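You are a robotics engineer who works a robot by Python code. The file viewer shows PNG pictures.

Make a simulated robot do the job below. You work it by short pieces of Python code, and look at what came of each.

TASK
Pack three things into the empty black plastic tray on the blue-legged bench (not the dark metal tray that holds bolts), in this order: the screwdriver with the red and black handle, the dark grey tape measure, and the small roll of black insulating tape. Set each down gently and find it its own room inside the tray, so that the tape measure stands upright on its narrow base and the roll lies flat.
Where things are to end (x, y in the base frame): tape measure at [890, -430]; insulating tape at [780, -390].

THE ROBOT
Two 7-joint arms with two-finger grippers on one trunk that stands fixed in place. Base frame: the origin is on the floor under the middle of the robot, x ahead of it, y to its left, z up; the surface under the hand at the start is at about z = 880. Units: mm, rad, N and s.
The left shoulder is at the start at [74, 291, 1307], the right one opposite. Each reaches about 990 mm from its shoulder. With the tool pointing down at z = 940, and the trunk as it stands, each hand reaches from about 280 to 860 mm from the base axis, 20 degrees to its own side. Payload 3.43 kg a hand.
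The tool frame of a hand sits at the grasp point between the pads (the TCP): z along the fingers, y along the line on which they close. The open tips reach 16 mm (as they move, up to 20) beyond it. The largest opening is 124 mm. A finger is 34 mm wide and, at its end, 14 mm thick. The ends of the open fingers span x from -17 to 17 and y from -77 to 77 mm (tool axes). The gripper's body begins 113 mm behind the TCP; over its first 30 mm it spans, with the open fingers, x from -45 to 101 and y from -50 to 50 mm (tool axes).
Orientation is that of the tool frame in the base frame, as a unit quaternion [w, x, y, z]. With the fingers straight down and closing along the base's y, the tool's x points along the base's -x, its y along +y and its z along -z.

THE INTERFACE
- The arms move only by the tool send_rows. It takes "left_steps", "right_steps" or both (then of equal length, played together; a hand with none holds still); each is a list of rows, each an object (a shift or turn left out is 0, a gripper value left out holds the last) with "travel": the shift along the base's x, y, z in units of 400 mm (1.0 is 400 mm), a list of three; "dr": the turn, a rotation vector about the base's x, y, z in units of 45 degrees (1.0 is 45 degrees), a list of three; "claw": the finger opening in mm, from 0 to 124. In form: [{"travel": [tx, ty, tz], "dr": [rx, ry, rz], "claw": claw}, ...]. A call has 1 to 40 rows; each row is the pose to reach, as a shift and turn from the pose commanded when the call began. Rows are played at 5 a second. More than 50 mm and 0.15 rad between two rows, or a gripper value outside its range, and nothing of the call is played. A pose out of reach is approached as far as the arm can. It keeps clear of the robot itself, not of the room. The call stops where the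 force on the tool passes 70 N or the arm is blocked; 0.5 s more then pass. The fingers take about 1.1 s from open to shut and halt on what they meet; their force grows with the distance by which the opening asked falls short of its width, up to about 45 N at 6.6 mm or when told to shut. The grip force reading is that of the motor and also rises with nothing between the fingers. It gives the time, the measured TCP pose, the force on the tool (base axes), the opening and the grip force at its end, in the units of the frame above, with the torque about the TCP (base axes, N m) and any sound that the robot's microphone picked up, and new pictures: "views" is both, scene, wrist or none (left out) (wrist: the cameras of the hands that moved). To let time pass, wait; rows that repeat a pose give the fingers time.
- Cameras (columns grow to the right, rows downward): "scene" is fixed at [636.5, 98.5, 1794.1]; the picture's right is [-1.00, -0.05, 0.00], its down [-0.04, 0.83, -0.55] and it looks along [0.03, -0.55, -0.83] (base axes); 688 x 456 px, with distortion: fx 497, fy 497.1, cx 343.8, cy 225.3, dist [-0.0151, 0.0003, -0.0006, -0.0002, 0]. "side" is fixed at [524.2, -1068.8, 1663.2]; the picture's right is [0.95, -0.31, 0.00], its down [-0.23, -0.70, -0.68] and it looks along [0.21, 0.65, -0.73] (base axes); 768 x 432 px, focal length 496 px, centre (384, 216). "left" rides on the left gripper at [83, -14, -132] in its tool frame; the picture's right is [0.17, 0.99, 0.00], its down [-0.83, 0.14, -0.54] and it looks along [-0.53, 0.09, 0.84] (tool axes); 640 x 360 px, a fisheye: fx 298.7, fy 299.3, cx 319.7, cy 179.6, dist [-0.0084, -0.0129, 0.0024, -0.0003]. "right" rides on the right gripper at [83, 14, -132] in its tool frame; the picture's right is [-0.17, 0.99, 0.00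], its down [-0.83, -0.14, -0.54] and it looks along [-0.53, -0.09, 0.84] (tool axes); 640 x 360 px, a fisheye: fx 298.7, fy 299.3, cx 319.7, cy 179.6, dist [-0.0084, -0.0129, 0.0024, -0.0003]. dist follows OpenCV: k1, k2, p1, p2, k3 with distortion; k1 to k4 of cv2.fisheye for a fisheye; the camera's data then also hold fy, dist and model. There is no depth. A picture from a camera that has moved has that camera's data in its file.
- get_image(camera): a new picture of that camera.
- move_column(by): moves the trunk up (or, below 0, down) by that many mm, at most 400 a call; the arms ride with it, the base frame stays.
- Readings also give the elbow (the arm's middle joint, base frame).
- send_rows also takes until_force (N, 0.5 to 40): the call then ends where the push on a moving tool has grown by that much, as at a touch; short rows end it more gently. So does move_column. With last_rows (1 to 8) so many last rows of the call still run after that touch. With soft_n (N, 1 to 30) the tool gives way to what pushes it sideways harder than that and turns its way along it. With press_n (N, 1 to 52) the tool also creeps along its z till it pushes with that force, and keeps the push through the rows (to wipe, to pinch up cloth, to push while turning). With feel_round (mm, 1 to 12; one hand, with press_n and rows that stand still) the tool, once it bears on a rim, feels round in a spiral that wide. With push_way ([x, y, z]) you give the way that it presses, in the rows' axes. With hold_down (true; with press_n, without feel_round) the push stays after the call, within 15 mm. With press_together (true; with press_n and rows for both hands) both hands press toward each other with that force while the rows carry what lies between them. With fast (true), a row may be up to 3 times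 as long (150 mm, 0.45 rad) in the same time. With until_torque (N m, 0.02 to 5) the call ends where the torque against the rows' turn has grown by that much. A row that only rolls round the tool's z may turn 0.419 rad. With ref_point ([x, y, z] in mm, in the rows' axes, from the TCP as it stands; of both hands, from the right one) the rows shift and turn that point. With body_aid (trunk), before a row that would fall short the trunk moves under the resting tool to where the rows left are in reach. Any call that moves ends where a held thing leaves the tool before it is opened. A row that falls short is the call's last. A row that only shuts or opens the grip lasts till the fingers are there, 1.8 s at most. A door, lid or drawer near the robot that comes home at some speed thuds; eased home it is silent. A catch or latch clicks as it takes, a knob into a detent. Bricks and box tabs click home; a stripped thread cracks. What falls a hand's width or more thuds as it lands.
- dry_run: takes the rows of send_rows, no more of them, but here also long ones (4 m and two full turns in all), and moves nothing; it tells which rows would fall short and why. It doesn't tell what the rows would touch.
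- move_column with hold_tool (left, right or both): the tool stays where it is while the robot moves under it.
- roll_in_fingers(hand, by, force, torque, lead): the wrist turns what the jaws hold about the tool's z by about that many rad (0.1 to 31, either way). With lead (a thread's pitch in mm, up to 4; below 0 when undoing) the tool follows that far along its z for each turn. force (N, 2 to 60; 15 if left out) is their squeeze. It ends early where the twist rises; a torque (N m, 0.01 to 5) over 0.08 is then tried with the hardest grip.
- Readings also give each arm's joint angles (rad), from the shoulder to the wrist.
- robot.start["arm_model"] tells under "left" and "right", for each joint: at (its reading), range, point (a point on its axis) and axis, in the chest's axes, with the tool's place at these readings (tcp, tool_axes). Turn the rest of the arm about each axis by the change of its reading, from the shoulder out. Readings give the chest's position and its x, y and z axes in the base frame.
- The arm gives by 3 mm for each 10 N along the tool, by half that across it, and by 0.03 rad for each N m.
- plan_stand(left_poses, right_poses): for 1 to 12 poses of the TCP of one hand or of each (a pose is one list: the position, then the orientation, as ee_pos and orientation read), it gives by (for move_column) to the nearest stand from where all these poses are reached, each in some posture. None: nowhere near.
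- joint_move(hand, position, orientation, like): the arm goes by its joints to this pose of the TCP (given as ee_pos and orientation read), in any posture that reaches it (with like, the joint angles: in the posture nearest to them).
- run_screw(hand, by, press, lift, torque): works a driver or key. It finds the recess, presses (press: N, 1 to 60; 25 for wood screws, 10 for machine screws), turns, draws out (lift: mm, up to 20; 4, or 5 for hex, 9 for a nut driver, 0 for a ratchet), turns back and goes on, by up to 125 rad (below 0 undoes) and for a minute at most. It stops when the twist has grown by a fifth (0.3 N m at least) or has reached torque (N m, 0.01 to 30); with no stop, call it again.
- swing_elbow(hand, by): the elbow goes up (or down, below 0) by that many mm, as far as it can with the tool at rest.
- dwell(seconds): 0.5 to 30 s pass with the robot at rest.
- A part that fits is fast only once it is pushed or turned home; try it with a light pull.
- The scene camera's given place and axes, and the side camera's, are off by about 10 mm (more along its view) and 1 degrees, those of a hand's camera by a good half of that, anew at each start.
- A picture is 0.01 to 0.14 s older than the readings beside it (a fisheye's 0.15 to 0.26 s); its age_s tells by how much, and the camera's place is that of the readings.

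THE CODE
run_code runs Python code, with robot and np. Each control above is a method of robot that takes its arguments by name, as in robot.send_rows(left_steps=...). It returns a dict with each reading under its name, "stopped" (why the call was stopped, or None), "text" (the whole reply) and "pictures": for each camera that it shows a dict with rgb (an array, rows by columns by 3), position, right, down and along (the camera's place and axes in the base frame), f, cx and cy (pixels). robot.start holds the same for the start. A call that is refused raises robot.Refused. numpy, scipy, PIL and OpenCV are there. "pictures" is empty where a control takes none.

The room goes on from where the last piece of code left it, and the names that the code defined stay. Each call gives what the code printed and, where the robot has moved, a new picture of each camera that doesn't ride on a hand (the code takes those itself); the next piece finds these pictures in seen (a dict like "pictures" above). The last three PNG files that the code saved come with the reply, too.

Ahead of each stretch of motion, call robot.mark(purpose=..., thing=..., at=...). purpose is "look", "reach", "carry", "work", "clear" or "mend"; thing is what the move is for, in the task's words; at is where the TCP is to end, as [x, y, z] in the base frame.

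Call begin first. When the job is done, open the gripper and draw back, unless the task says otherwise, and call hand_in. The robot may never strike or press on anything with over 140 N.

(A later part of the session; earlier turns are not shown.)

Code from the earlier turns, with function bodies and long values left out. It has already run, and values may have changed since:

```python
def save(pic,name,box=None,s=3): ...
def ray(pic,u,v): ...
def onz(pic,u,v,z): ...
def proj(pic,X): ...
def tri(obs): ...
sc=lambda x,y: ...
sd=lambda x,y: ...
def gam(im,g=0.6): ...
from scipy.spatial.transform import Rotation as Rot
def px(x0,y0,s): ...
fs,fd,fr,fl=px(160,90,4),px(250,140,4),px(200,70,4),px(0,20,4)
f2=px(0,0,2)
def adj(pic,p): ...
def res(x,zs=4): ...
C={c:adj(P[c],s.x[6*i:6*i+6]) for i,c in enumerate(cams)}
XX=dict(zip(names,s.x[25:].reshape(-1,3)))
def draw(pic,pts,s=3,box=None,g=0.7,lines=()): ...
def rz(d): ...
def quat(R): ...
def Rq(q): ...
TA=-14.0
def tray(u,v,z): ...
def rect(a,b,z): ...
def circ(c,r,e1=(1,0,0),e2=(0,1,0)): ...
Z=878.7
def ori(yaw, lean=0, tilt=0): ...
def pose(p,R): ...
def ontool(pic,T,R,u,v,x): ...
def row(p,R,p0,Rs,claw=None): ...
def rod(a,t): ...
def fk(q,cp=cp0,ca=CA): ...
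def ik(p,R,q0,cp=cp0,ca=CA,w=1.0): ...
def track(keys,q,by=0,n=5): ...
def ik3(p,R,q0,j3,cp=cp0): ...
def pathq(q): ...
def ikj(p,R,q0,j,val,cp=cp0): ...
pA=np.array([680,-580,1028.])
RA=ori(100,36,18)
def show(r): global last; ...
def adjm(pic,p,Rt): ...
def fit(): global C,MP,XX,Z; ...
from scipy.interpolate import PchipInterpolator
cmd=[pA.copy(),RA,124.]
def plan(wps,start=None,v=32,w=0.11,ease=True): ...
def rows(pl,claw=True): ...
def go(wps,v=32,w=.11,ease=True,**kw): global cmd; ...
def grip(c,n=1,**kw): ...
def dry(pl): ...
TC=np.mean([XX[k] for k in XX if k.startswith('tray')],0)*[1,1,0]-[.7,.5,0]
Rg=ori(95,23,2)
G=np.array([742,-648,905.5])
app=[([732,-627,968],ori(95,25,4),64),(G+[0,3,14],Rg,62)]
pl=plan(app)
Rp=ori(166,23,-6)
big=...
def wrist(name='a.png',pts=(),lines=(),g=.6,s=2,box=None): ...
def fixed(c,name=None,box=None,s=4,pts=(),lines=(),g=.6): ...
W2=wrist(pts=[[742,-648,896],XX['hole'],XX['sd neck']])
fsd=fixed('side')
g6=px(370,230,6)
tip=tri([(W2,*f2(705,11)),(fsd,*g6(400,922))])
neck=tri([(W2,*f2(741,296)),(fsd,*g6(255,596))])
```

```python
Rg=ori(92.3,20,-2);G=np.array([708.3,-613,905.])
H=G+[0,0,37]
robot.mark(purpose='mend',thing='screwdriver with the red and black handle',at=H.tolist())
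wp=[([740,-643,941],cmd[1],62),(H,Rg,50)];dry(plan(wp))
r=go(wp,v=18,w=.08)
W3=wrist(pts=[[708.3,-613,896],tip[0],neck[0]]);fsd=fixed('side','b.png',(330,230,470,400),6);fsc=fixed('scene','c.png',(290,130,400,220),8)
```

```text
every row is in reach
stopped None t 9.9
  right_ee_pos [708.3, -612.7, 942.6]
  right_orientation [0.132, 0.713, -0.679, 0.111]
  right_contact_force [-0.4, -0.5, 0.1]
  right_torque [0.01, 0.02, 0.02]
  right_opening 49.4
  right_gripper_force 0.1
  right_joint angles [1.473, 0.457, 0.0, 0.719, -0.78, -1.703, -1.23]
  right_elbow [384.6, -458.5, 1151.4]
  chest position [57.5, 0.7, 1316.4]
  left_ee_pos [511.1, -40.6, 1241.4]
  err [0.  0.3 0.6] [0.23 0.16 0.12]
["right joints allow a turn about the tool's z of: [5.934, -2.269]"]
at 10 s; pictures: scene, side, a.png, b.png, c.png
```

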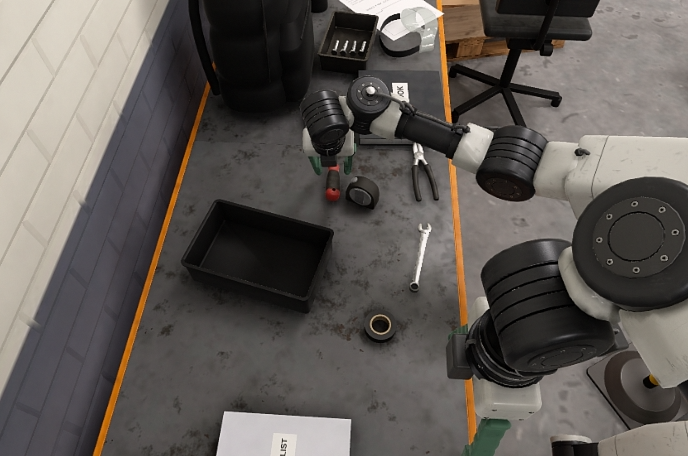

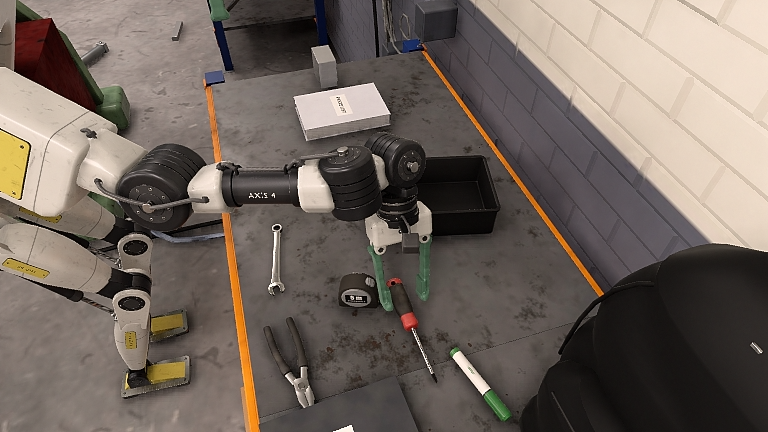

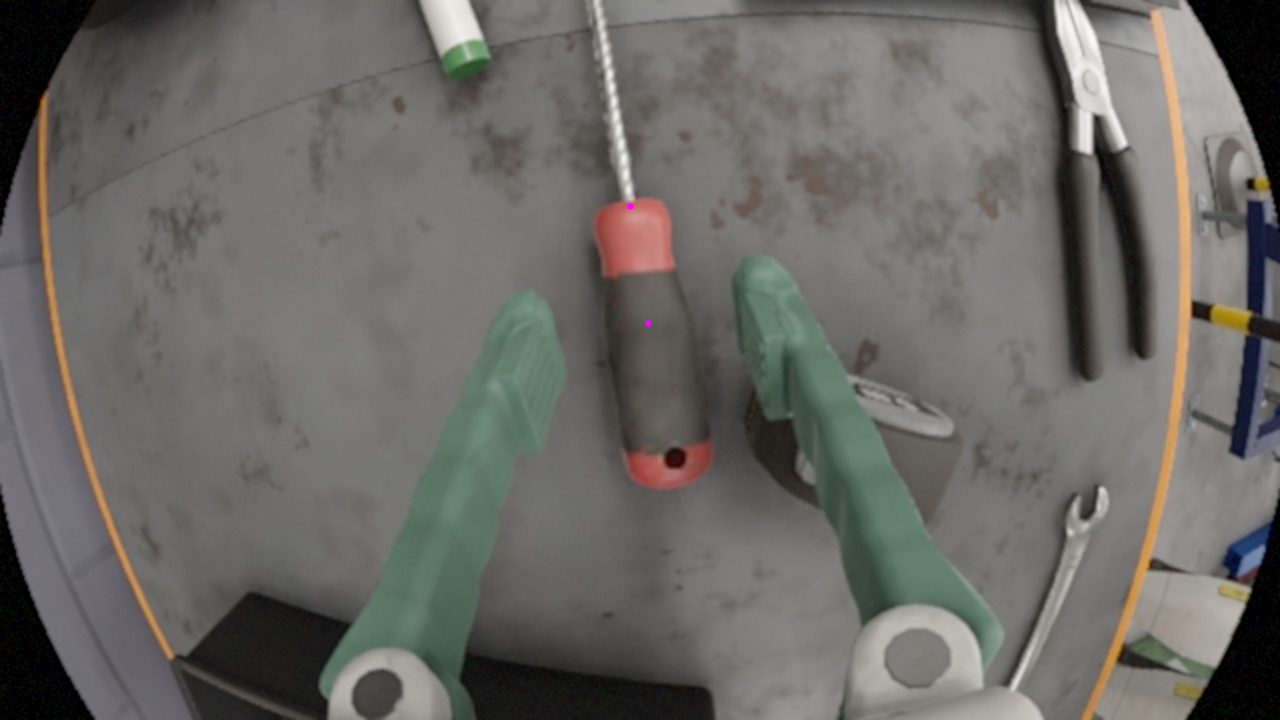

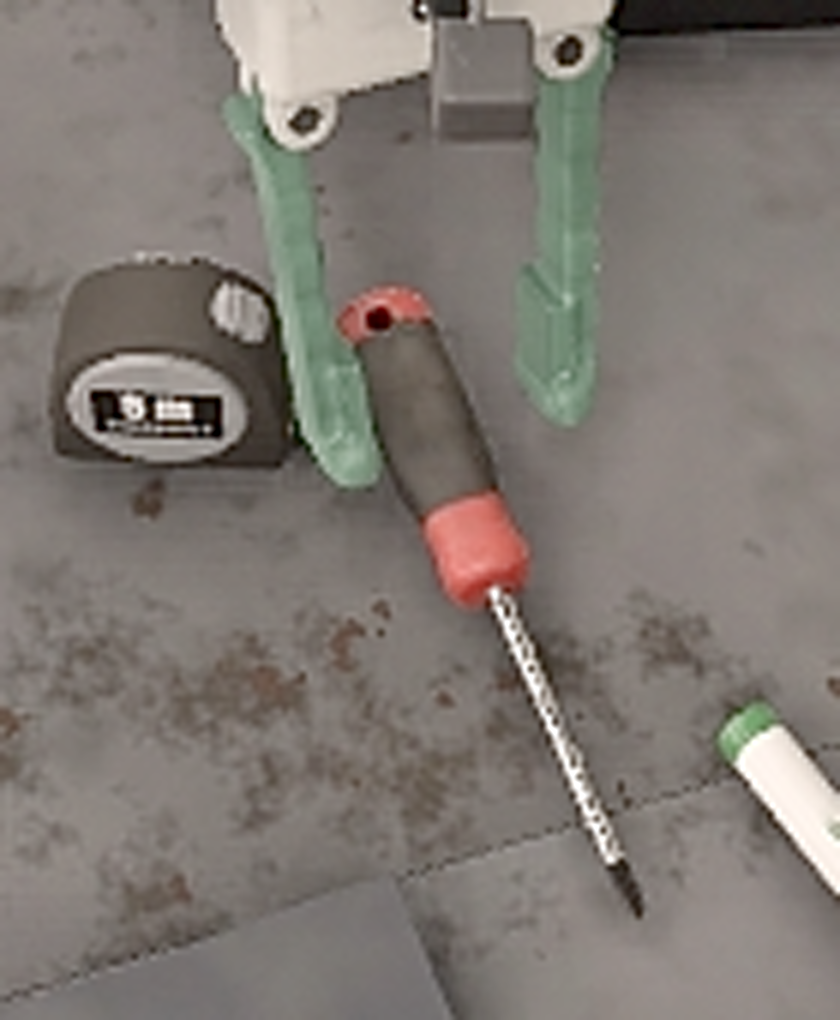

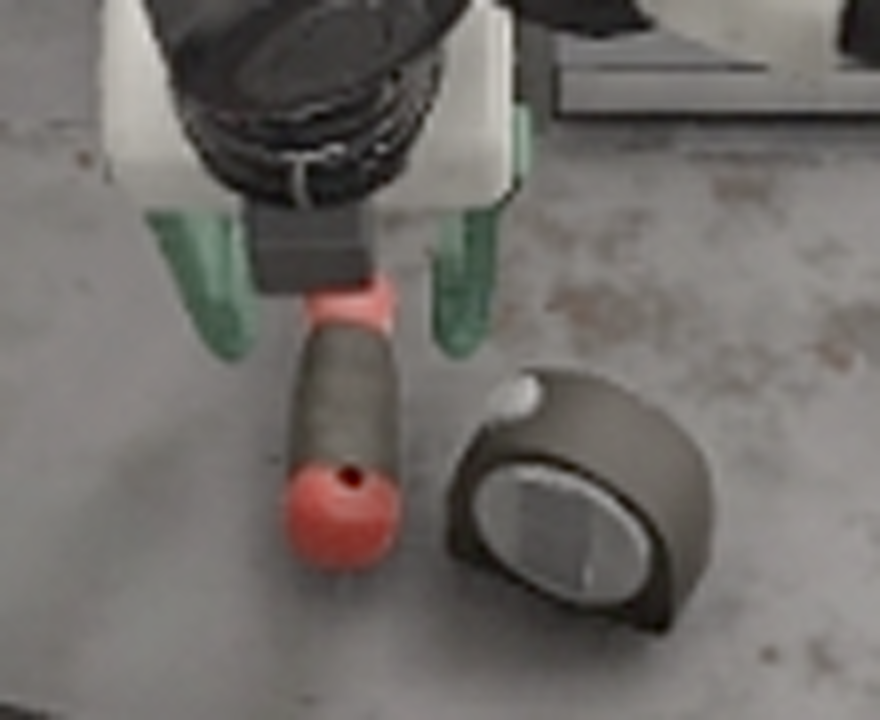

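```python
G=np.array([707.8,-611.5,904.5])
robot.mark(purpose='reach',thing='screwdriver with the red and black handle',at=G.tolist())
r=go([(G,Rg)],v=6,ease=False,until_force=4)
W4=wrist(pts=[[708.3,-613,896],tip[0],neck[0]]);fsd=fixed('side','b.png',(330,230,470,400),6)
```

```text
stopped None t 11.8
  right_ee_pos [708.7, -612.2, 904.5]
  right_orientation [0.133, 0.714, -0.679, 0.111]
  right_contact_force [0.2, -0.5, 0.1]
  right_torque [0.02, 0.05, -0.03]
  right_opening 49.4
  right_gripper_force 0.0
  right_joint angles [1.449, 0.464, -0.075, 0.667, -0.728, -1.602, -1.234]
  right_elbow [379.2, -459.8, 1144.9]
  chest position [57.6, 0.6, 1316.4]
  left_ee_pos [511.3, -40.7, 1241.3]
  err [ 0.9 -0.7  0. ] [0.17 0.25 0.18]
["right joints allow a turn about the tool's z of: [5.934, -2.094]"]
at 12 s; pictures: scene, side, a.png, b.png
```

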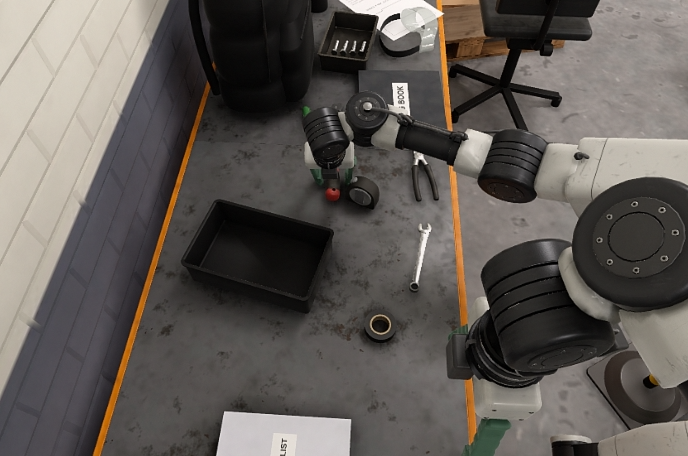

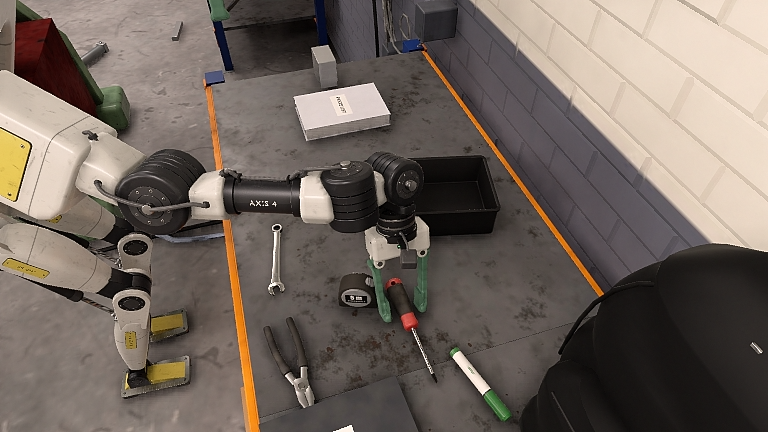

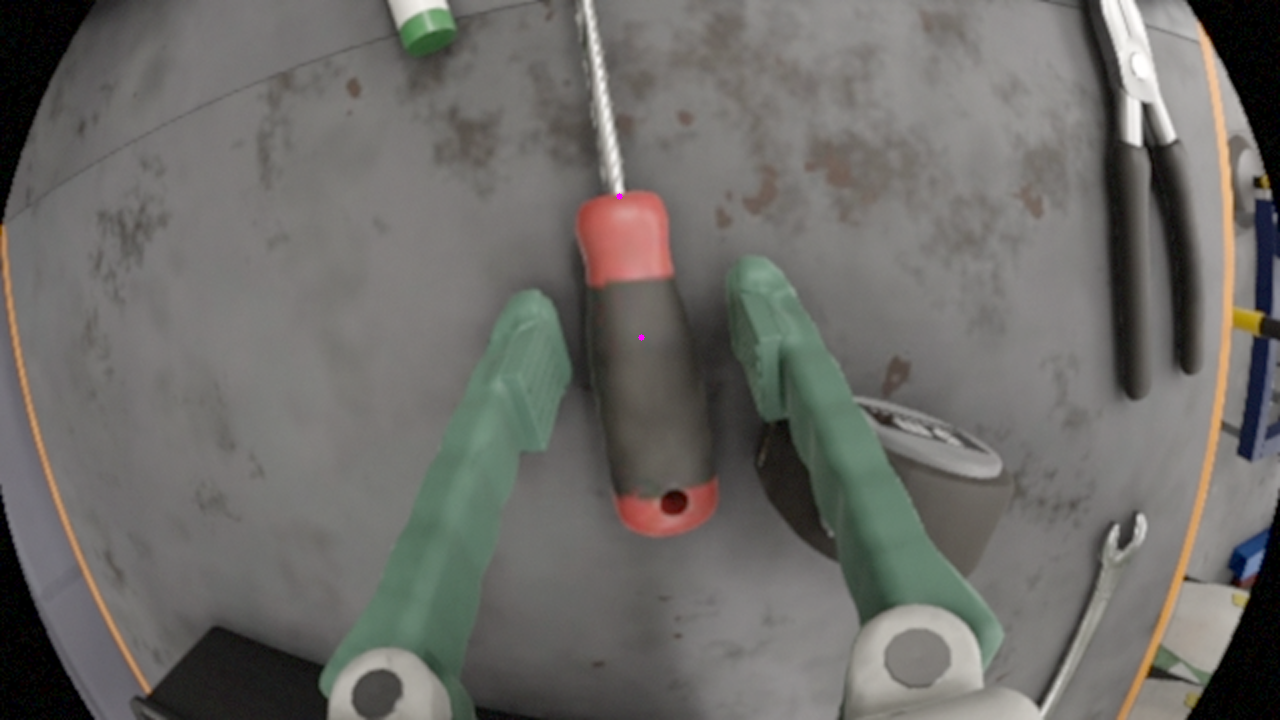

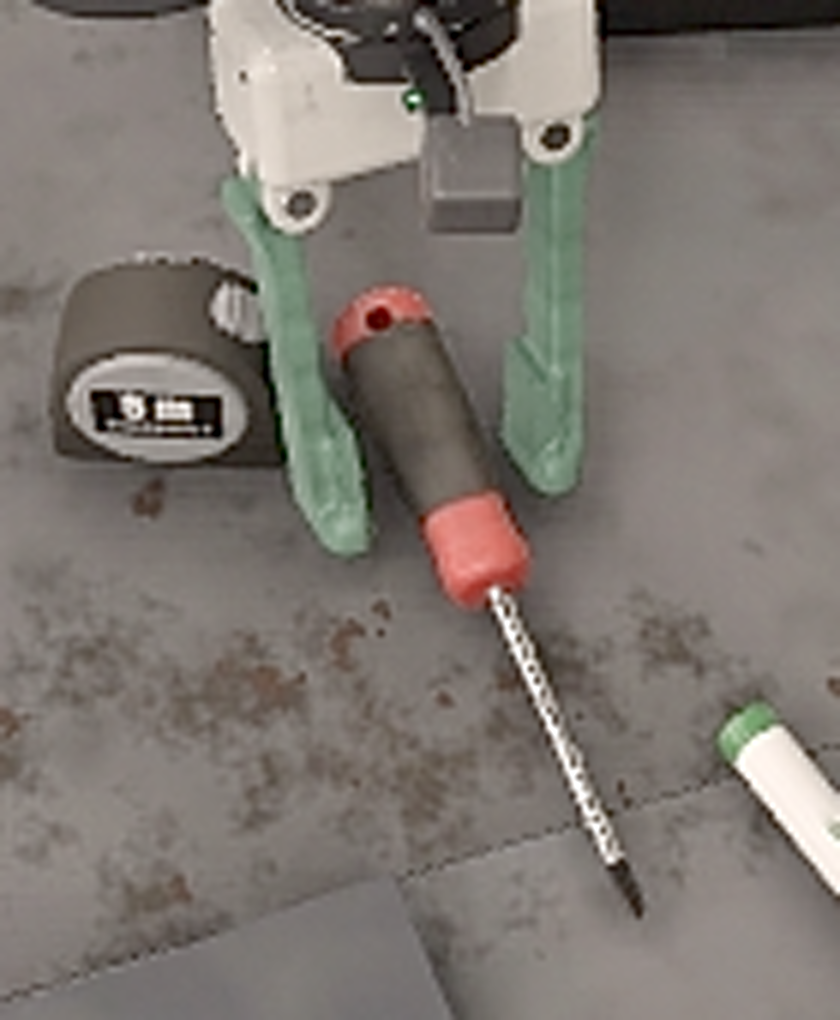

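```python
r=grip(21)
W5=wrist(pts=[[708.3,-613,896],tip[0],neck[0]]);fsd=fixed('side','b.png',(330,230,470,400),6)
```

```text
stopped None t 12.8
  right_ee_pos [708.7, -612.2, 904.7]
  right_orientation [0.133, 0.714, -0.679, 0.111]
  right_contact_force [0.7, -0.4, 1.1]
  right_torque [-0.01, 0.01, -0.03]
  right_opening 31.6
  right_gripper_force 38.7
  right_joint angles [1.45, 0.464, -0.075, 0.667, -0.728, -1.6, -1.234]
  right_elbow [379.2, -459.8, 1144.9]
  chest position [57.6, 0.7, 1316.4]
  left_ee_pos [511.2, -40.7, 1241.3]
["right joints allow a turn about the tool's z of: [5.934, -2.094]"]
at 13 s; pictures: scene, side, a.png, b.png
```

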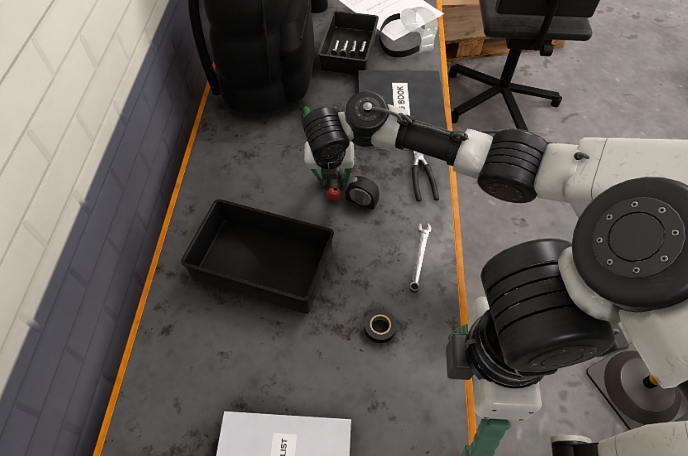

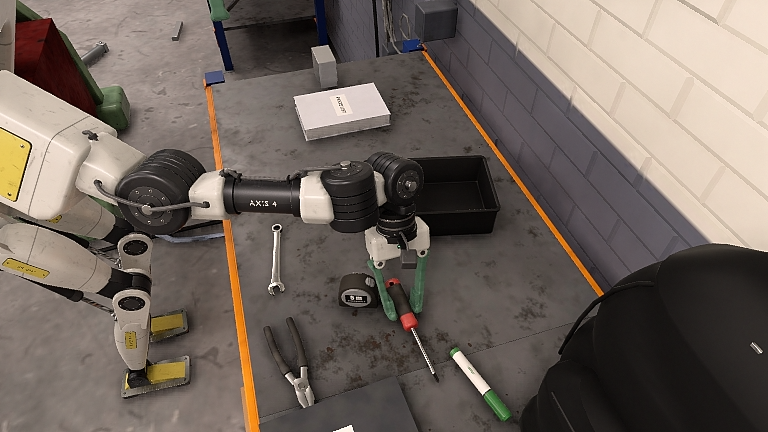

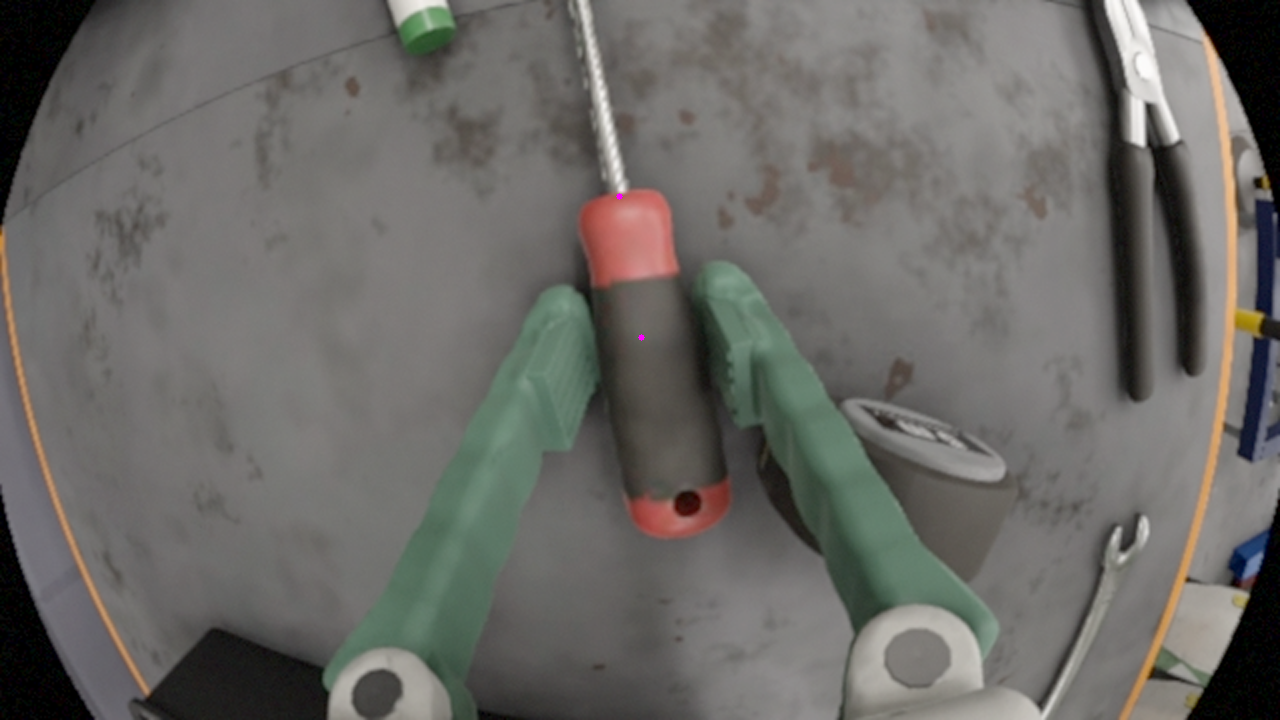

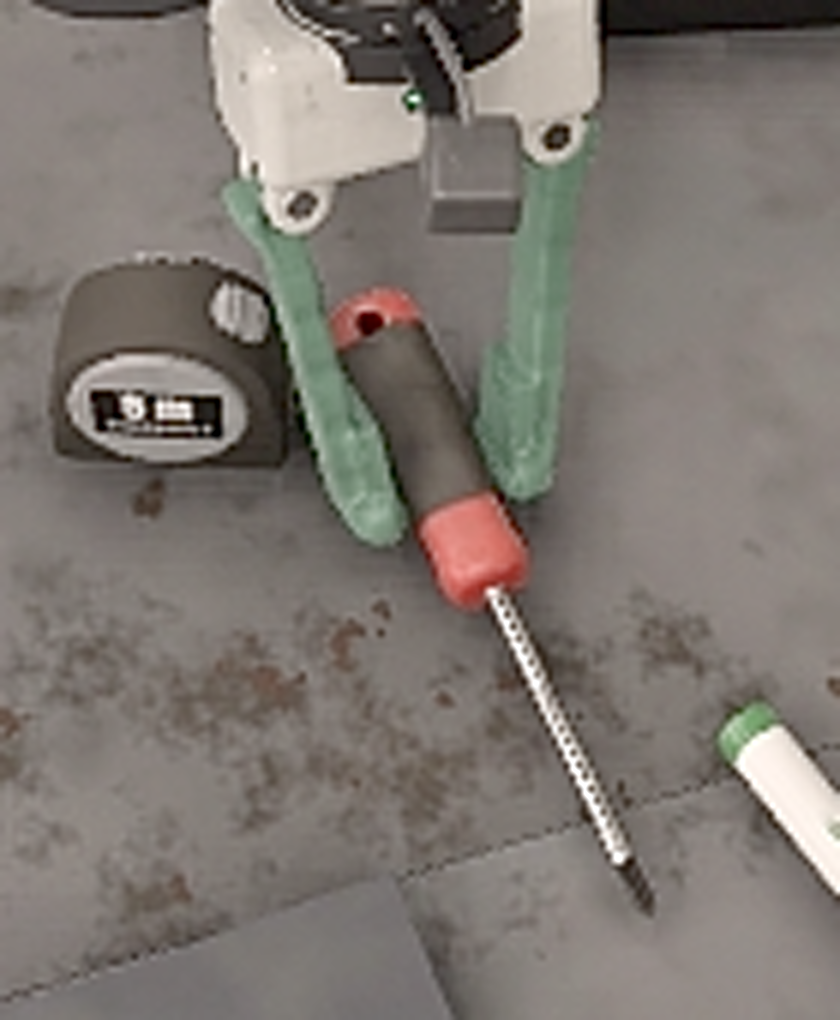

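```python
Rp=ori(164,20,5);PL=tray(-34,34.5,907)
robot.mark(purpose='carry',thing='screwdriver with the red and black handle',at=PL.tolist())
wp=[(G+[2,3,55],Rg),([728,-560,1003],ori(110,20,0)),([785,-420,1008],ori(150,20,3)),(tray(-34,34.5,990),Rp)]
pl=plan(wp);print(len(pl));res_=robot.dry_run(right_steps=rows(pl+[(PL,Rp,0)],False))['text'];print(res_)
if res_.startswith('every'):
    r=go(wp)
    TL=lambda:[rect(131,81,953),rect(124,74,953),rect(123,73,884)]
    W6=wrist(lines=TL());fsd=fixed('side','b.png',(340,90,520,260),6,lines=TL());fsc=fixed('scene','c.png',(170,180,350,330),6,lines=TL())
```

```text
16
every row is in reach
stopped None t 16.5
  right_ee_pos [814.1, -343.6, 989.4]
  right_orientation [-0.019, 0.973, -0.144, 0.177]
  right_contact_force [-0.6, 0.5, -0.7]
  right_torque [-0.02, 0.07, -0.01]
  right_opening 31.6
  right_gripper_force 38.3
  right_joint angles [1.518, 0.157, 0.103, 0.846, -1.161, -1.529, -1.869]
  right_elbow [420.9, -354.2, 1148.7]
  chest position [57.6, 0.6, 1316.6]
  left_ee_pos [511.3, -40.8, 1241.3]
  err [-0.39 -0.7  -0.6 ] [0.07 0.07 0.06]
["right joints allow a turn about the tool's z of: [6.283, -1.745]"]
at 16 s; pictures: scene, side, a.png, b.png, c.png
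```

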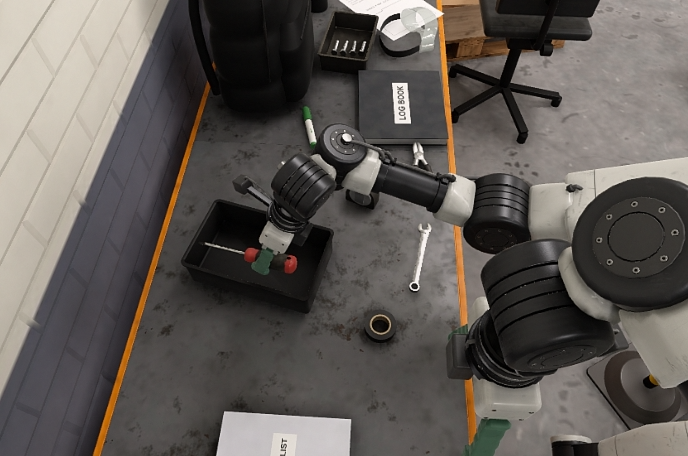

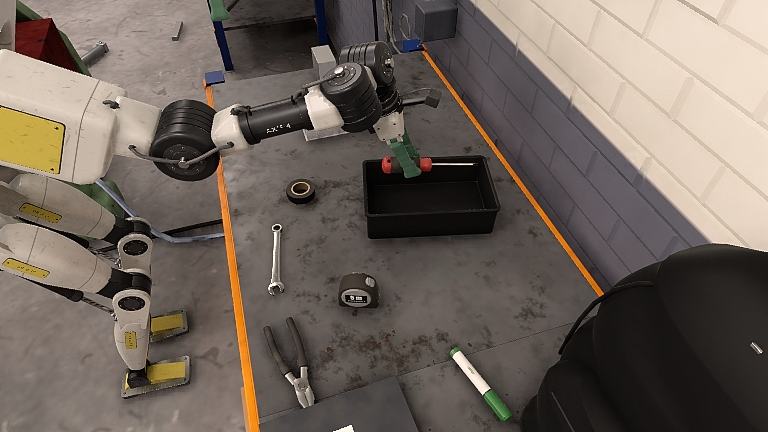

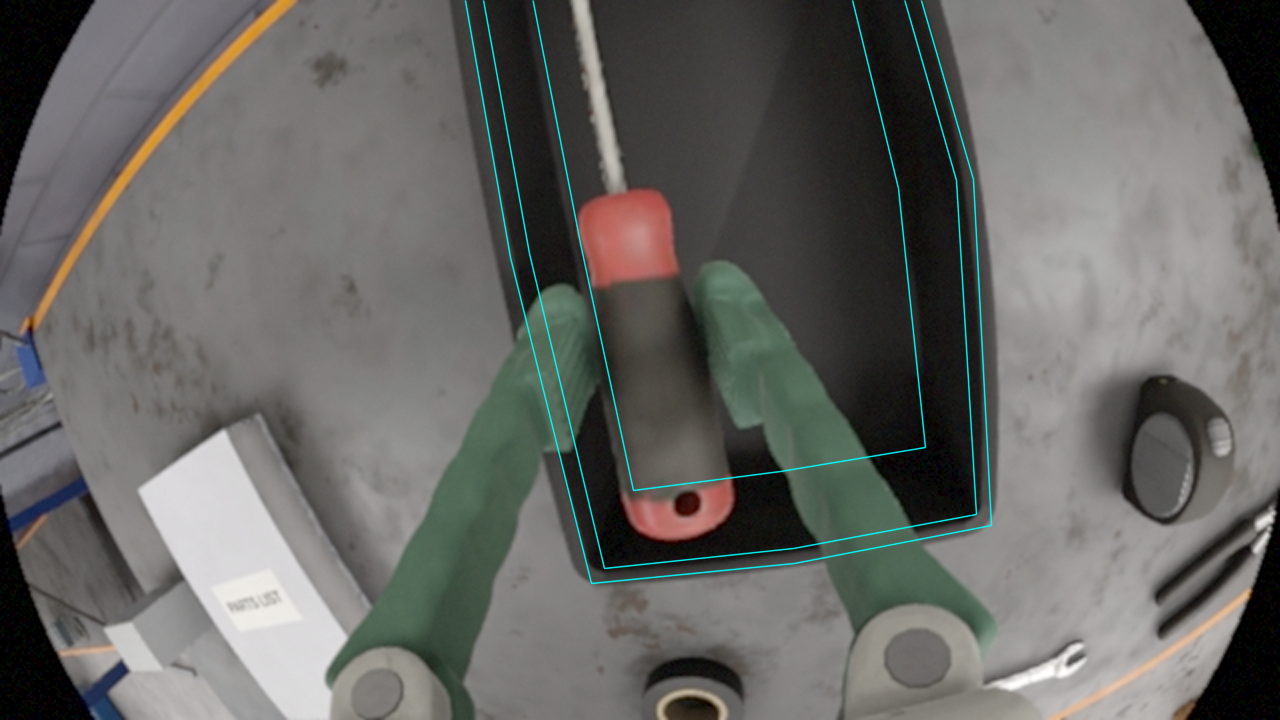

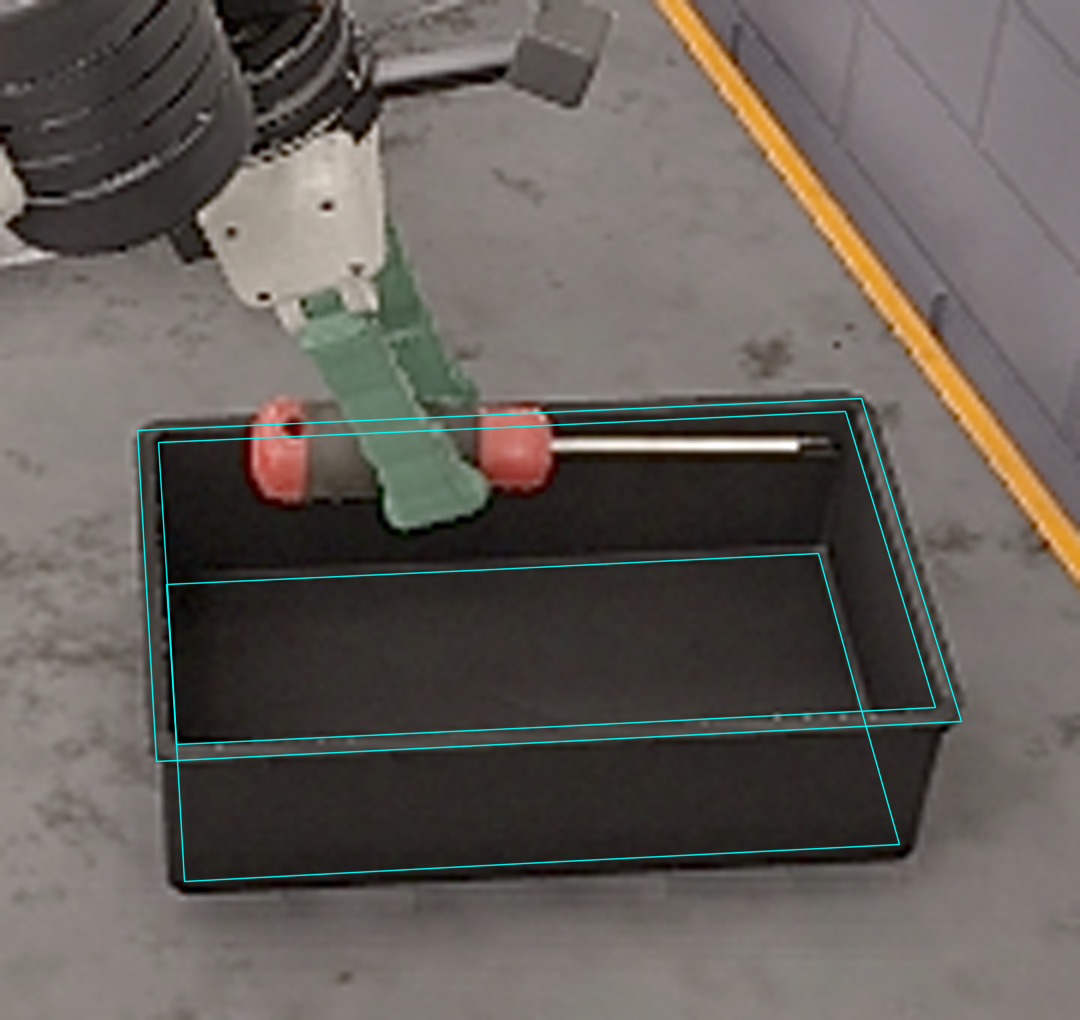

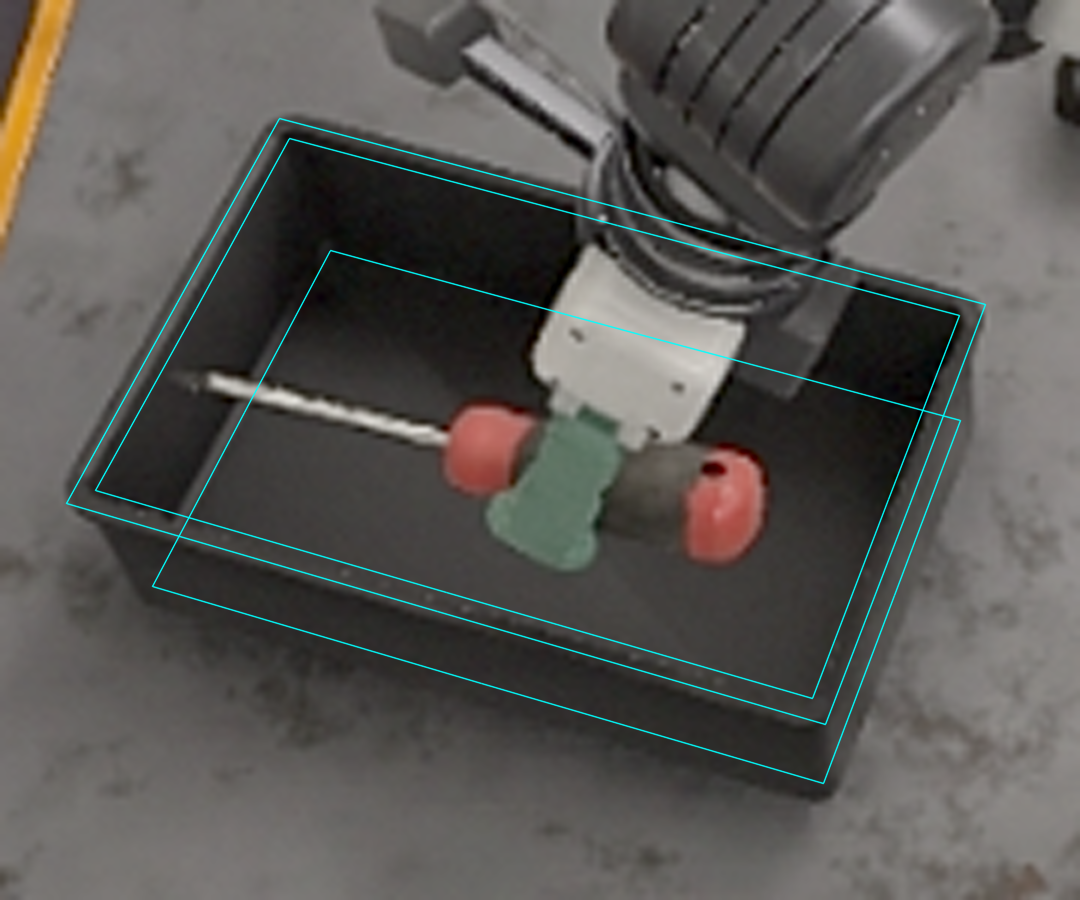

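```python
def uv_(p): return rz(-TA).apply(np.array(p)-TC)
a6=px(340,90,6);b6=px(170,180,6)
tp=tri([(fsd,*a6(838,444)),(fsc,*b6(168,374))]);print('tip',uv_(tp[0]),tp[1])
for uv in((452,0),(500,255),(583,582),(990,200),(996,400)):print(uv_(onz(W6,*f2(*uv),952)))
print('floor',uv_(onz(W6,*f2(535,70),884)),uv_(onz(W6,*f2(912,270),884)))
if uv_(tp[0])[0]<116:
    PL=tray(-35,37.5,907)
    robot.mark(purpose='carry',thing='screwdriver with the red and black handle',at=PL.tolist())
    r=go([(tray(-35,37.5,920),Rp)],v=18)
    if np.linalg.norm(r['right_contact_force'])<3:
        r=go([(tray(-35,37.5,903),Rp)],v=2.2,ease=False,until_force=2.5)
    W7=wrist();fsd=fixed('side','b.png',(340,90,520,260),6);fsc=fixed('scene','c.png',(170,180,350,330),6)
```

```text
tip [111.3   35.65 971.8 ] [0.3, 0.3]
[101.01  85.7  952.  ]
[  1.62  85.03 952.  ]
[-130.81   84.8   952.  ]
[ -7.94 -86.7  952.  ]
[-79.1  -82.53 952.  ]
floor [ 84.8   78.05 884.  ] [-37.24 -73.74 884.  ]
stopped None t 18.1
  right_ee_pos [814.0, -339.9, 920.7]
  right_orientation [-0.019, 0.974, -0.144, 0.176]
  right_contact_force [-0.3, -0.4, -1.3]
  right_torque [0.01, 0.03, 0.0]
  right_opening 31.6
  right_gripper_force 38.4
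  right_joint angles [1.436, 0.211, -0.086, 0.824, -0.995, -1.326, -1.92]
  right_elbow [404.8, -370.9, 1122.6]
  chest position [57.6, 0.7, 1316.7]
  left_ee_pos [511.3, -40.7, 1241.3]
  err [-0.25 -0.15  0.7 ] [0.09 0.2  0.08]
["right joints allow a turn about the tool's z of: [6.283, -2.618]"]
stopped stopped in row 8 (right hand): the force on the tool changed by as much as was asked; the commanded pose now lies on the row's line, as far along as the tool got t 20.1
  right_ee_pos [813.2, -340.2, 908.3]
  right_orientation [-0.018, 0.973, -0.144, 0.177]
  right_contact_force [0.2, -1.2, 0.2]
  right_torque [0.01, 0.0, 0.05]
  right_opening 31.6
  right_gripper_force 38.2
  right_joint angles [1.428, 0.218, -0.113, 0.812, -0.965, -1.293, -1.932]
  right_elbow [401.7, -370.1, 1121.0]
  chest position [57.4, 0.7, 1316.6]
  left_ee_pos [511.1, -40.7, 1241.3]
370.1, 1121.0]
right joints allow a turn about the tool's z of: [6.283, -2.618]
trunk travel left (down, up): [-462.0, 128.0]
chest position: [57.4, 0.7, 1316.6]
chest axes: [[0.8948, 0.0, -0.4464], [0.0, 1.0, 0.0], [0.4464, 0.0, 0.8948]]
stopped in row 8 (right hand): the force on the tool changed by as much as was asked; the commanded pose now lies on the row's line, as far along as the tool got
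["right joints allow a turn about the tool's z of: [6.283, -2.618]", "stopped in row 8 (right hand): the force on the tool changed by as much as was asked; the commanded pose now lies on the row's line, as far along as the tool got"]
at 20 s; pictures: scene, side, a.png, b.png, c.png
```

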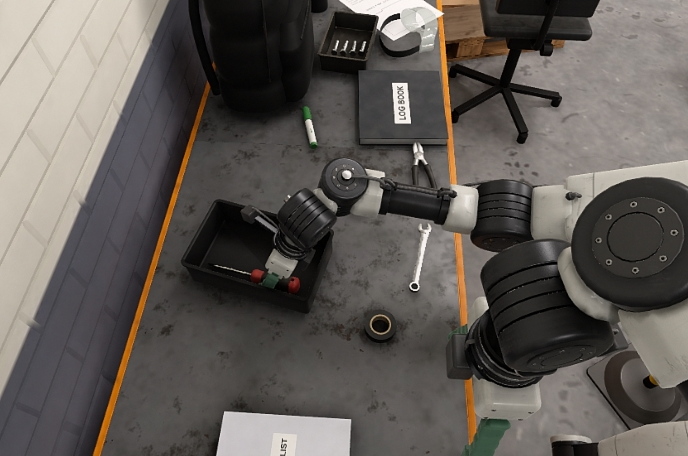

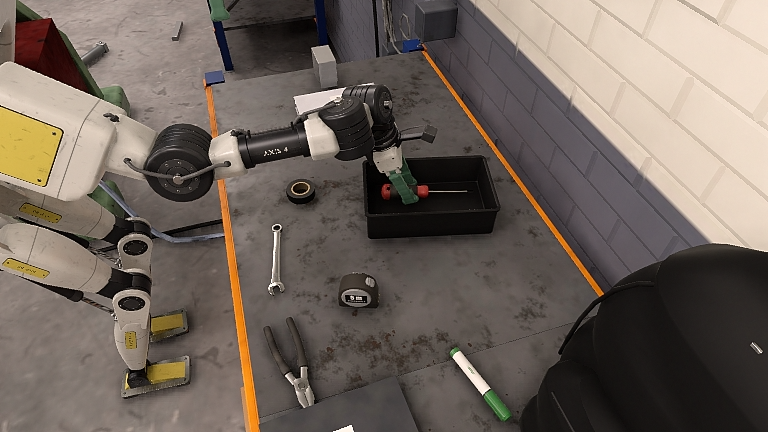

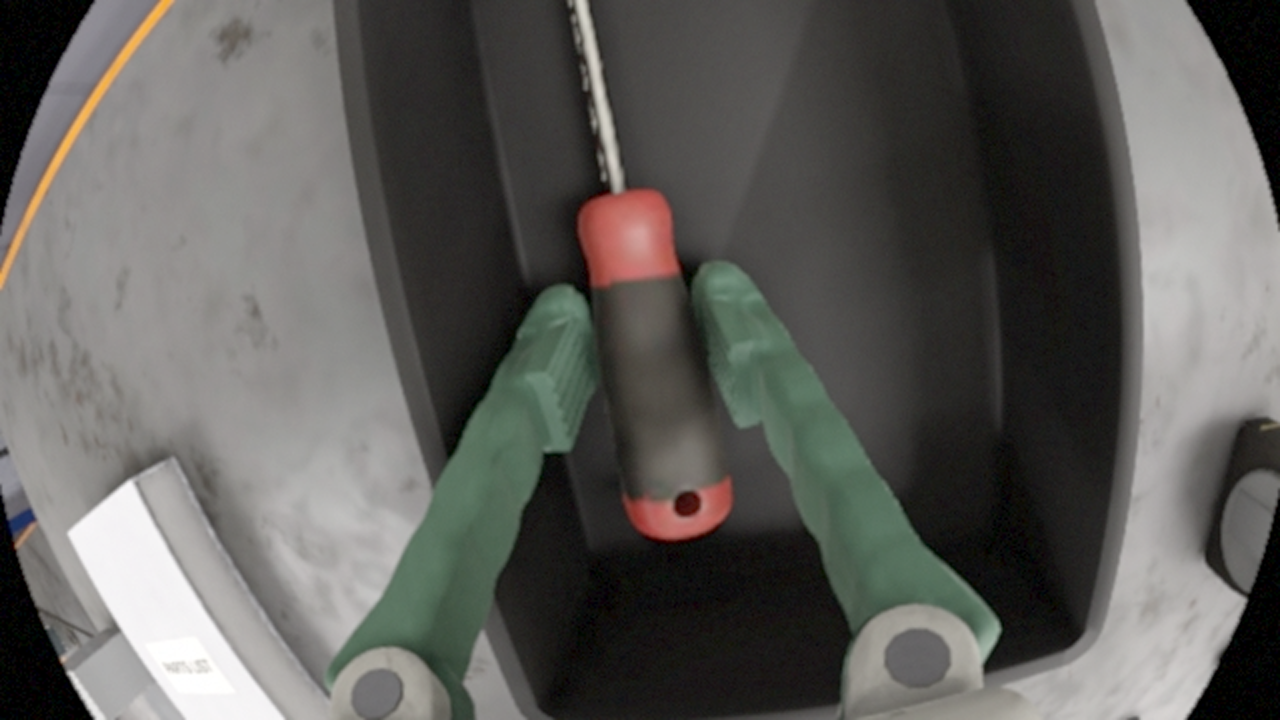

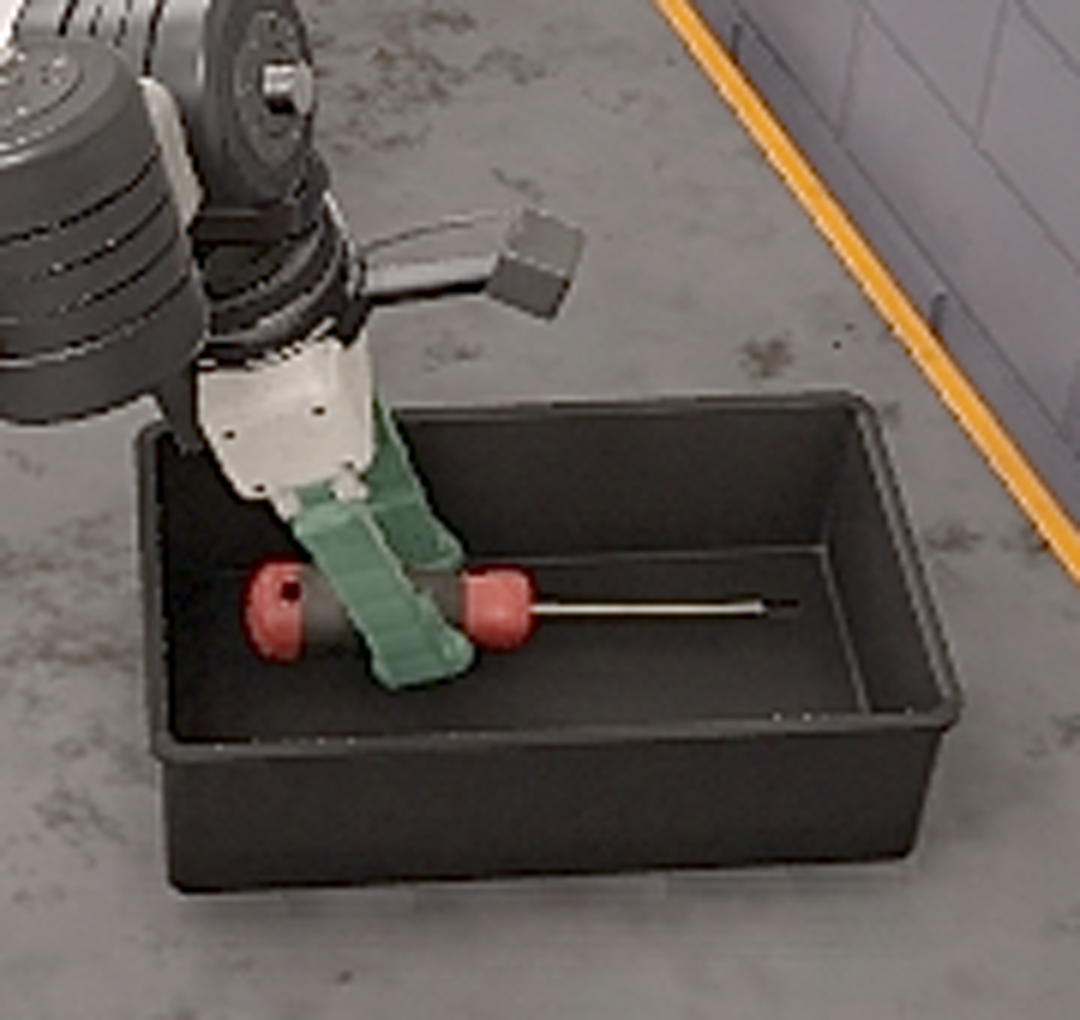

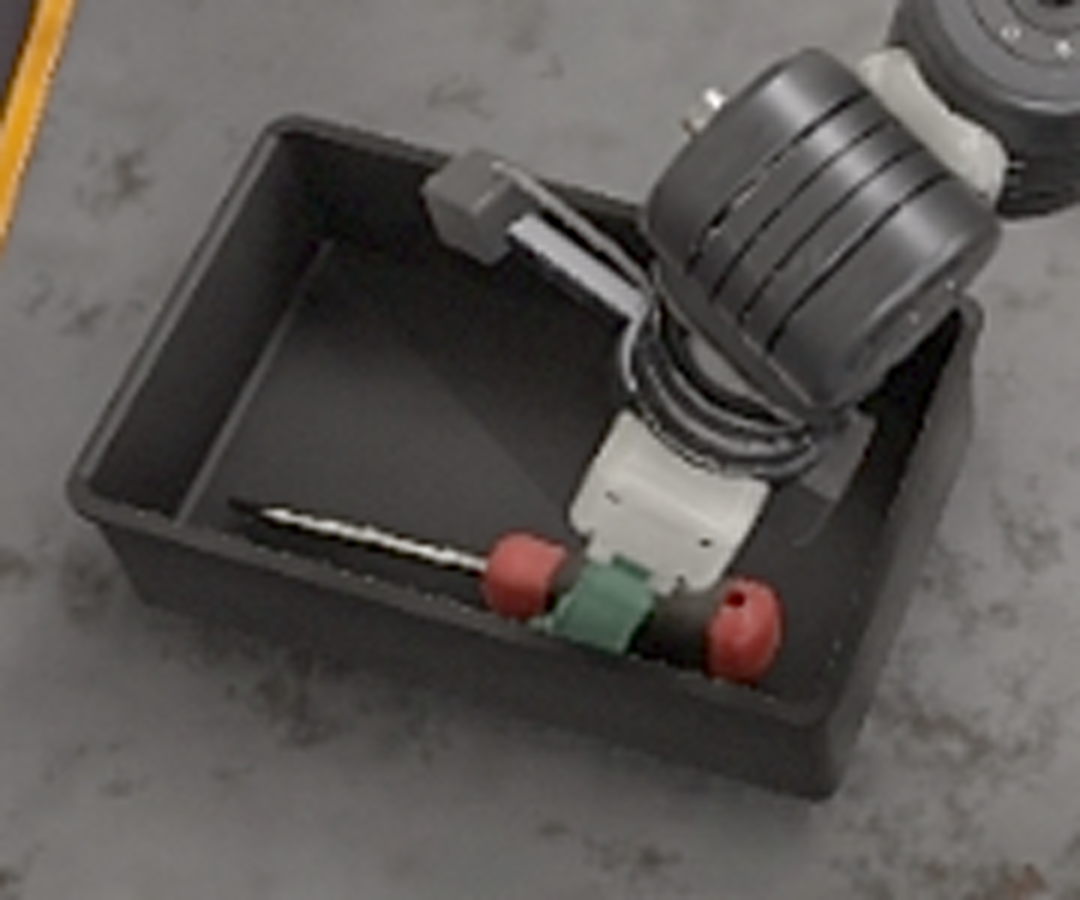

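```python
TM=np.array([636.6,-563.4,916.8]);Rt=ori(159.6,32);zt=Rt.apply([0,0,1]);GT=TM-7*zt;HT=TM-78*zt
c0=cmd[0].copy()
wp=[(tray(-37,35,950),Rp,41),(tray(-55,15,1000),ori(164,22,4),43),([680,-470,1012],ori(161,29,1),66),([606,-547,1000],Rt,66),(HT,Rt,66)]
pl=plan(wp,start=[cmd[0],cmd[1],41]);t_=robot.dry_run(right_steps=rows(pl+[(GT,Rt,0)],False))['text'];print(len(pl),t_)
if t_.startswith('every'):
    robot.mark(purpose='clear',thing='screwdriver with the red and black handle',at=c0.tolist())
    r=grip(41)
    if np.linalg.norm(r['right_contact_force'])<6:
        robot.mark(purpose='reach',thing='dark grey tape measure',at=GT.tolist())
        r=go(wp)
    e=rz(-20.4).apply([1,0,0]);nrm=rz(-20.4).apply([0,1,0]);TML=lambda c,e=e,nrm=nrm:[circ(c+s*nrm*18.4,26,e,(0,0,1)) for s in(1,-1)]
    W8=wrist(lines=TML(TM),pts=[TM]);fsd=fixed('side','b.png',(270,140,520,340),4,lines=TML(TM));fsc=fixed('scene','c.png',(170,150,420,360),4)
```

```text
14 every row is in reach
stopped None t 20.9
  right_ee_pos [813.1, -340.1, 908.2]
  right_orientation [-0.019, 0.973, -0.144, 0.177]
  right_contact_force [1.0, 0.2, -0.6]
  right_torque [0.01, 0.0, 0.02]
  right_opening 40.8
  right_gripper_force 0.1
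  right_joint angles [1.428, 0.218, -0.113, 0.812, -0.967, -1.293, -1.932]
  right_elbow [401.7, -370.1, 1121.0]
  chest position [57.5, 0.7, 1316.6]
  left_ee_pos [511.2, -40.7, 1241.3]
["right joints allow a turn about the tool's z of: [6.283, -2.618]"]
stopped None t 24.5
  right_ee_pos [598.7, -547.8, 983.6]
  right_orientation [0.048, 0.946, -0.169, 0.273]
  right_contact_force [0.6, 0.7, 0.0]
  right_torque [-0.03, -0.01, -0.02]
  right_opening 66.1
  right_gripper_force 0.1
  right_joint angles [1.216, -0.133, 1.11, 1.864, -1.286, -1.922, -2.717]
  right_elbow [346.6, -270.1, 1036.1]
  chest position [55.6, -0.5, 1316.8]
  left_ee_pos [511.1, -40.9, 1241.7]
  err [0.84 1.19 0.65] [ 0.02 -0.2   0.17]
["right joints allow a turn about the tool's z of: [0.0, -0.349]"]
at 25 s; pictures: scene, side, a.png, b.png, c.png
```

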